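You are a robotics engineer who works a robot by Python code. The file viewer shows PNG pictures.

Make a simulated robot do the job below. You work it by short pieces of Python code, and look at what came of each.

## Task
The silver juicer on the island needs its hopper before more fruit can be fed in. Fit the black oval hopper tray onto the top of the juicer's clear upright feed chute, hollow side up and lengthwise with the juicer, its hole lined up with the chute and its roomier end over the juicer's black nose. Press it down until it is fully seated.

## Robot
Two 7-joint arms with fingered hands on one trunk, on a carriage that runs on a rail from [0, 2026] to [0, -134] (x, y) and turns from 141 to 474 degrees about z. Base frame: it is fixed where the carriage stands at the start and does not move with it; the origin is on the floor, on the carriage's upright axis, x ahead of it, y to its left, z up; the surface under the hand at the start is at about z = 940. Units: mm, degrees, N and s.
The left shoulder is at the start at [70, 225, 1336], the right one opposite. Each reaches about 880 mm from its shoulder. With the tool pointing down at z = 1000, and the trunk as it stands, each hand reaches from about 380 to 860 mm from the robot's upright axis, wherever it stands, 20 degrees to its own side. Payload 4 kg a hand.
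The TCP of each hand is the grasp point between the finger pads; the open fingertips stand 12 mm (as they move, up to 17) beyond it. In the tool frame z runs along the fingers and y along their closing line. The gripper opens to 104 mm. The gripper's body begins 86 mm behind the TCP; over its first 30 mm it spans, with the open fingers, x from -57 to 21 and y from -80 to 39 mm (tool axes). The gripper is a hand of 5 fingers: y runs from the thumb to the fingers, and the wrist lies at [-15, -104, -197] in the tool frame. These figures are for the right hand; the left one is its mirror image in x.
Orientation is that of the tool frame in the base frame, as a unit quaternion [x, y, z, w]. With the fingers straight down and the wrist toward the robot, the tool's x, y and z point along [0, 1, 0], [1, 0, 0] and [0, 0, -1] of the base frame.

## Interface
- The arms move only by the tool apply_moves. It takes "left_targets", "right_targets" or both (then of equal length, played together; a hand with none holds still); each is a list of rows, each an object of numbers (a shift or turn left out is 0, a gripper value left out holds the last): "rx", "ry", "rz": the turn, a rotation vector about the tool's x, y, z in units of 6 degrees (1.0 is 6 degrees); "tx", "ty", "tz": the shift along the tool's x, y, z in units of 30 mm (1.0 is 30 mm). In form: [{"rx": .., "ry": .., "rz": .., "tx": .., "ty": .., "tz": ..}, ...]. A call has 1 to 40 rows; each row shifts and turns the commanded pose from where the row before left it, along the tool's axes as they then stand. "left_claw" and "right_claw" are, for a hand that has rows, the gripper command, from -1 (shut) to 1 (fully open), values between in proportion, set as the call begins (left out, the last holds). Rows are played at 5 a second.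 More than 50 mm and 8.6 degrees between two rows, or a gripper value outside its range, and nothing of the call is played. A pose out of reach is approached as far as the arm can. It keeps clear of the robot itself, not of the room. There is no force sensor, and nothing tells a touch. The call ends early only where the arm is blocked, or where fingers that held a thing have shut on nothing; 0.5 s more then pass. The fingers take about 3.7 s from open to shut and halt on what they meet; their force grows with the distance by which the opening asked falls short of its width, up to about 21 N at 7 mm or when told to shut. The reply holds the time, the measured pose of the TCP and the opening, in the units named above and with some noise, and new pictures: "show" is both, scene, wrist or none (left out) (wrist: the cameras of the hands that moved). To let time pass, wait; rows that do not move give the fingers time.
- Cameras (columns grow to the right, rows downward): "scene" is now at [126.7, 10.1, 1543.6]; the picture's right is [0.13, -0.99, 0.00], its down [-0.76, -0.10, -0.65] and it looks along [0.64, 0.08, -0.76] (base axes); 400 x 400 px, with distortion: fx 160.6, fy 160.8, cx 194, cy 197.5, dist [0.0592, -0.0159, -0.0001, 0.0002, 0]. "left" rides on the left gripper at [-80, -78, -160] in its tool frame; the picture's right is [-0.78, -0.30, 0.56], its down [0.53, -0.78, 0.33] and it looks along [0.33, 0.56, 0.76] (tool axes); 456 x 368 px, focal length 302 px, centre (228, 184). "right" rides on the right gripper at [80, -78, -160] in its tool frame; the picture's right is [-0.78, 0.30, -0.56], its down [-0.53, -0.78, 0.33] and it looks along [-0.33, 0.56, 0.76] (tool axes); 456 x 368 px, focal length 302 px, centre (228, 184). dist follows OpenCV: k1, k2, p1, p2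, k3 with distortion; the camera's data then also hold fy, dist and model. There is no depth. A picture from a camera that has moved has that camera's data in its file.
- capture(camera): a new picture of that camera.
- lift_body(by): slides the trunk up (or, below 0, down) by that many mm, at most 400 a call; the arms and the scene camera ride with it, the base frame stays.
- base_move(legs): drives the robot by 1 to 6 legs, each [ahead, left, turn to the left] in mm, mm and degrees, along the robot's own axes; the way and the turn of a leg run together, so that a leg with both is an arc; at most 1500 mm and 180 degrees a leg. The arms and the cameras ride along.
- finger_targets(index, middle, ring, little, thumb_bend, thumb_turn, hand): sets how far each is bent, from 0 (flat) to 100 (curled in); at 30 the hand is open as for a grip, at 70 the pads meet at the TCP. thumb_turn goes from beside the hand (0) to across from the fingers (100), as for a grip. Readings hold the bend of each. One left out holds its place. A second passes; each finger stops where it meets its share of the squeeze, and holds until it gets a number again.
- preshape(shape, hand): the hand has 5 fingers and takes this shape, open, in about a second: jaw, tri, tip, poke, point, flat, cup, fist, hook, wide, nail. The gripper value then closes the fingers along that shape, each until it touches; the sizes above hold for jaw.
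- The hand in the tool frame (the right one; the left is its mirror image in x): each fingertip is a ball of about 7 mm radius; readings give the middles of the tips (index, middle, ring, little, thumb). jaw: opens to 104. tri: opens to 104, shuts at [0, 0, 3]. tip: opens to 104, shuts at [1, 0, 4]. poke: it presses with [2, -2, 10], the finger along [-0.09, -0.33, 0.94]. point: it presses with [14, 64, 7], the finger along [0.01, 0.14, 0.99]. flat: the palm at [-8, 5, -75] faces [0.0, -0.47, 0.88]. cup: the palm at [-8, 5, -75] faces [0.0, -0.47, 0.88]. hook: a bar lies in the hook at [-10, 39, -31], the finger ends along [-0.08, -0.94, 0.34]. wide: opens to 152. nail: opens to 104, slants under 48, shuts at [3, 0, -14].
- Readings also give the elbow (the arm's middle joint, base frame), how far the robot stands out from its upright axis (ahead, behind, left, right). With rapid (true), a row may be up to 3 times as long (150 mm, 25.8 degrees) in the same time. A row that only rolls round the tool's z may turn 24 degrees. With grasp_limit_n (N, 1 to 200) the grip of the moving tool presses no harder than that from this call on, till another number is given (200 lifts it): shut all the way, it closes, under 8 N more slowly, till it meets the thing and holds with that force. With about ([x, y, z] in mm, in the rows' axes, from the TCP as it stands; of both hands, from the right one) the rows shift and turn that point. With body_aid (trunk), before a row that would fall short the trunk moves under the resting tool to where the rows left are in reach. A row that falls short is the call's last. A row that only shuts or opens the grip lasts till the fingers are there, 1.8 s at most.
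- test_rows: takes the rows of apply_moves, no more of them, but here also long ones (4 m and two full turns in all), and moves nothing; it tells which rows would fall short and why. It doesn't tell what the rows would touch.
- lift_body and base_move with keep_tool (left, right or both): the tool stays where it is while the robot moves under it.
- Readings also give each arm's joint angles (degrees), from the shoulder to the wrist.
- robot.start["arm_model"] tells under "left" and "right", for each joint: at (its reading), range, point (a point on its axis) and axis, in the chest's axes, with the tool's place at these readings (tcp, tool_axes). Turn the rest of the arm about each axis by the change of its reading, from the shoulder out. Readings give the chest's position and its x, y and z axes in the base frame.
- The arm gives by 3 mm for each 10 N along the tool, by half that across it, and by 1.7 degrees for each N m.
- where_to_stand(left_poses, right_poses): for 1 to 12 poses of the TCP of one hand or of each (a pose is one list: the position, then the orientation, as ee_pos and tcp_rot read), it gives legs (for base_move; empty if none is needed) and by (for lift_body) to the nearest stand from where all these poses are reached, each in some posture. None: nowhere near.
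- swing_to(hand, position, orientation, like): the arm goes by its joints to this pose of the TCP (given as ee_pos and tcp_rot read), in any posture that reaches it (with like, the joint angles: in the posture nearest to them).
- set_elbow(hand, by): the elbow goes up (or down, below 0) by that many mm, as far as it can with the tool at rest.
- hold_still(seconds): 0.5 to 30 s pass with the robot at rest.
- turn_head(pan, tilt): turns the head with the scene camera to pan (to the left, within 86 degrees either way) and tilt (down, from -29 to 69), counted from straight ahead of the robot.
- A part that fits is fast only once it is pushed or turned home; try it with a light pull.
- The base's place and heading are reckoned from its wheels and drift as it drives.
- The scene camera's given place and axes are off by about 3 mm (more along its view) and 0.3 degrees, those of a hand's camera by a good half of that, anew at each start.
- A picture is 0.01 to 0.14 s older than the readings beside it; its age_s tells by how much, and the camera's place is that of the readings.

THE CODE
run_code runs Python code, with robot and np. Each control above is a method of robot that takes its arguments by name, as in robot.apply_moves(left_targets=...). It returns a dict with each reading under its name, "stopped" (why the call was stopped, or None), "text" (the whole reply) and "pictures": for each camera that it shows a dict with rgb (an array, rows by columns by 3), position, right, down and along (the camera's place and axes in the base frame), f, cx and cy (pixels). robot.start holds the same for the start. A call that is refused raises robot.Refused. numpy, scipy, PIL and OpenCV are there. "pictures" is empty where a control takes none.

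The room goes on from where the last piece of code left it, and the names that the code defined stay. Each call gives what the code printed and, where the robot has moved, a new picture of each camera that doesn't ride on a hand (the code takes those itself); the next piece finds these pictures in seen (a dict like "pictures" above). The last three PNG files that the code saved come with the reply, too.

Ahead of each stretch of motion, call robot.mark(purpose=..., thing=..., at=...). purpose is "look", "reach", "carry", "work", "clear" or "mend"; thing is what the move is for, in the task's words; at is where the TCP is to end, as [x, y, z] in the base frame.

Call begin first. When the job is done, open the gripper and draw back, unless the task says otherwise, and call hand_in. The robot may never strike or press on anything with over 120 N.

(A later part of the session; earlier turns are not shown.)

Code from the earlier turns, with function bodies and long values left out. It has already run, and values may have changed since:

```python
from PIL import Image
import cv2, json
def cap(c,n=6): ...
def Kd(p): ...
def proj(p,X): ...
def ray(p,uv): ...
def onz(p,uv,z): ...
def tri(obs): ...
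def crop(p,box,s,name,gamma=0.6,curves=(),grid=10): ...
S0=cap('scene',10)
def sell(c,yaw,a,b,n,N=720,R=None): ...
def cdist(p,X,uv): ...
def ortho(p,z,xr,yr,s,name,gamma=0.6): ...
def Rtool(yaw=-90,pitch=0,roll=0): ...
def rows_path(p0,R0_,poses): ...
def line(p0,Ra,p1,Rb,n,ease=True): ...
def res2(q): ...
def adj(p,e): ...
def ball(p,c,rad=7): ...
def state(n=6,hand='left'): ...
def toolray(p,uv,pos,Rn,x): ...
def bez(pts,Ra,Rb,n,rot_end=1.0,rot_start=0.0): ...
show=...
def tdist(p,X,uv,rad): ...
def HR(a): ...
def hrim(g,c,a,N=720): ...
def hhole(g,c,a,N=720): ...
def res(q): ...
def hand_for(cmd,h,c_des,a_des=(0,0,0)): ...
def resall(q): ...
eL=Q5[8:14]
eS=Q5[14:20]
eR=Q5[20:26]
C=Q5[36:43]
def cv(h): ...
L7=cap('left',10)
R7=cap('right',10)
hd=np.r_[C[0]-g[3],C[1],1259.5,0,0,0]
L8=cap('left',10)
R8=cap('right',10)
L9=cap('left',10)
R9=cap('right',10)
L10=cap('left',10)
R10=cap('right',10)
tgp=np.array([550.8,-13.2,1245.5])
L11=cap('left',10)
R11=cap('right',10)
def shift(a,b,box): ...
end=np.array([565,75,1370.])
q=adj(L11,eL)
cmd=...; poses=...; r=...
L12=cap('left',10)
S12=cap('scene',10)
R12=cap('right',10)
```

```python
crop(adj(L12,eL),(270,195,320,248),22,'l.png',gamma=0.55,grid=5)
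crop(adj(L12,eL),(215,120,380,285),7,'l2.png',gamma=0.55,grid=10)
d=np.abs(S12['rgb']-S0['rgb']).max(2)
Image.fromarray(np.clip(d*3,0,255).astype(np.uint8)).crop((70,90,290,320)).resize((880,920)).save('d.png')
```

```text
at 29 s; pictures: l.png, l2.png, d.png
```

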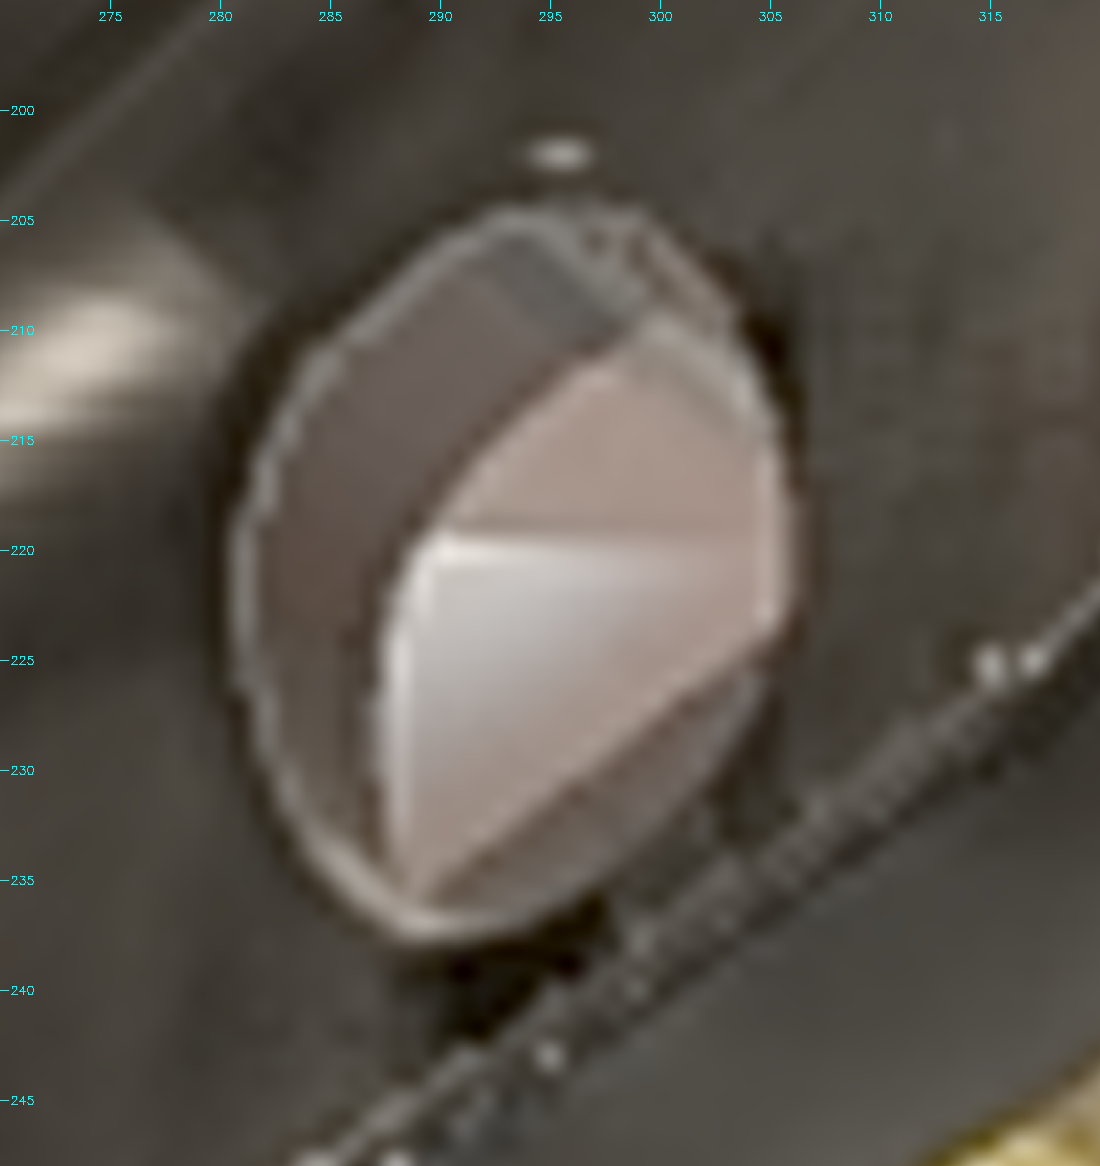

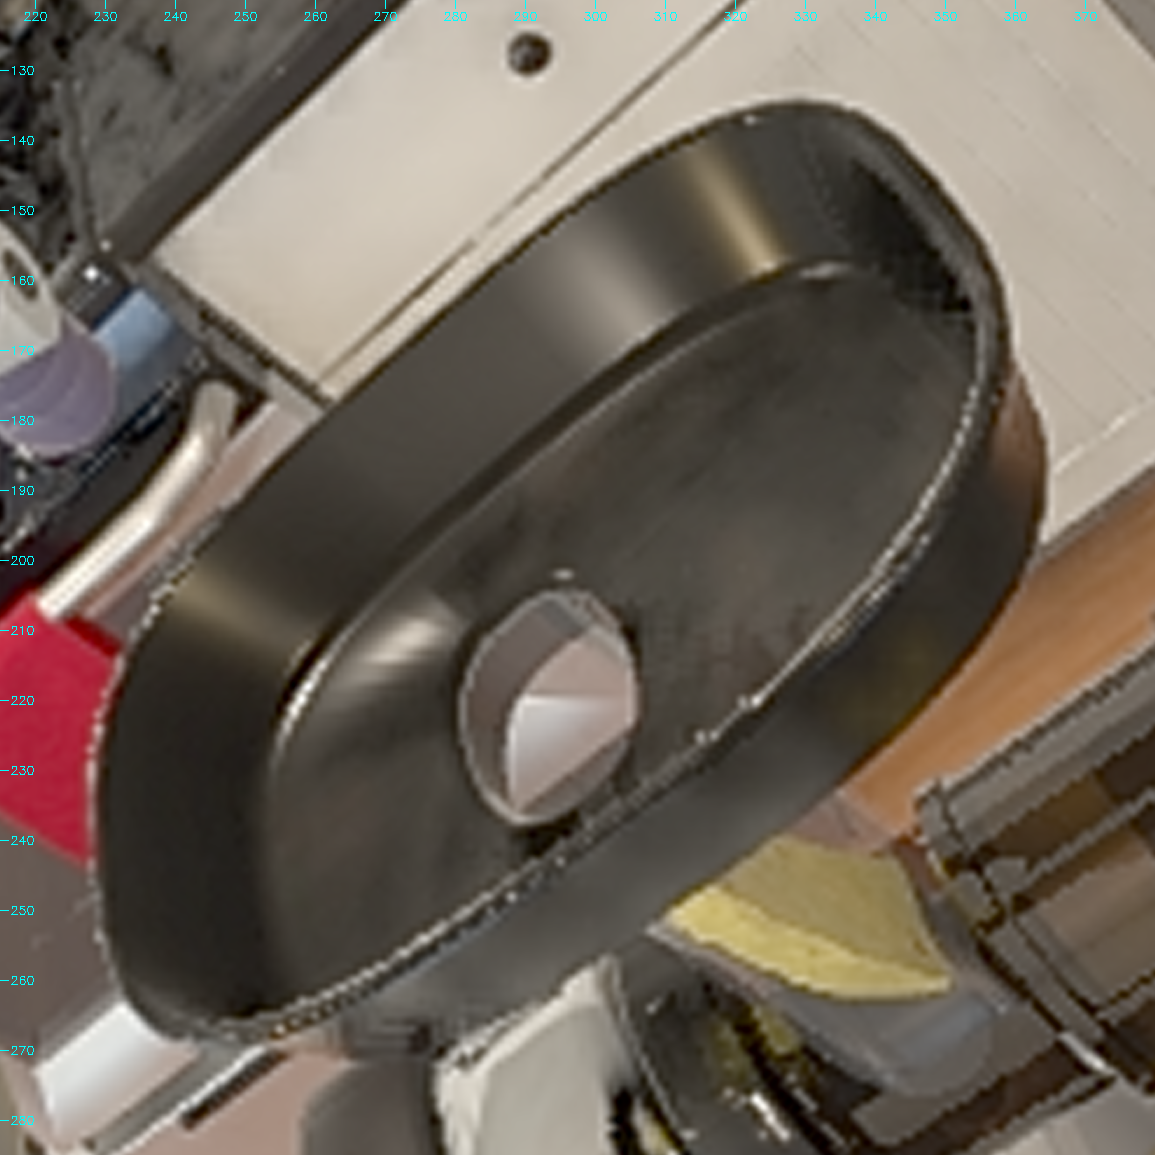

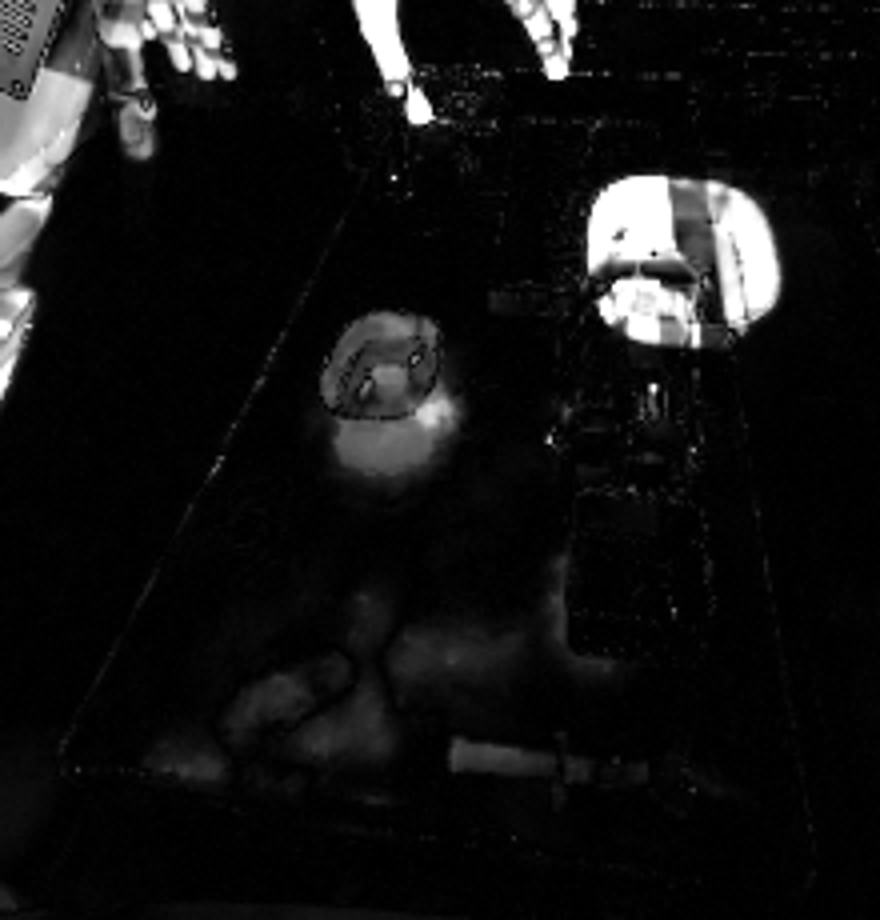

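Request:
hand_in()

```text
Handed in.
```

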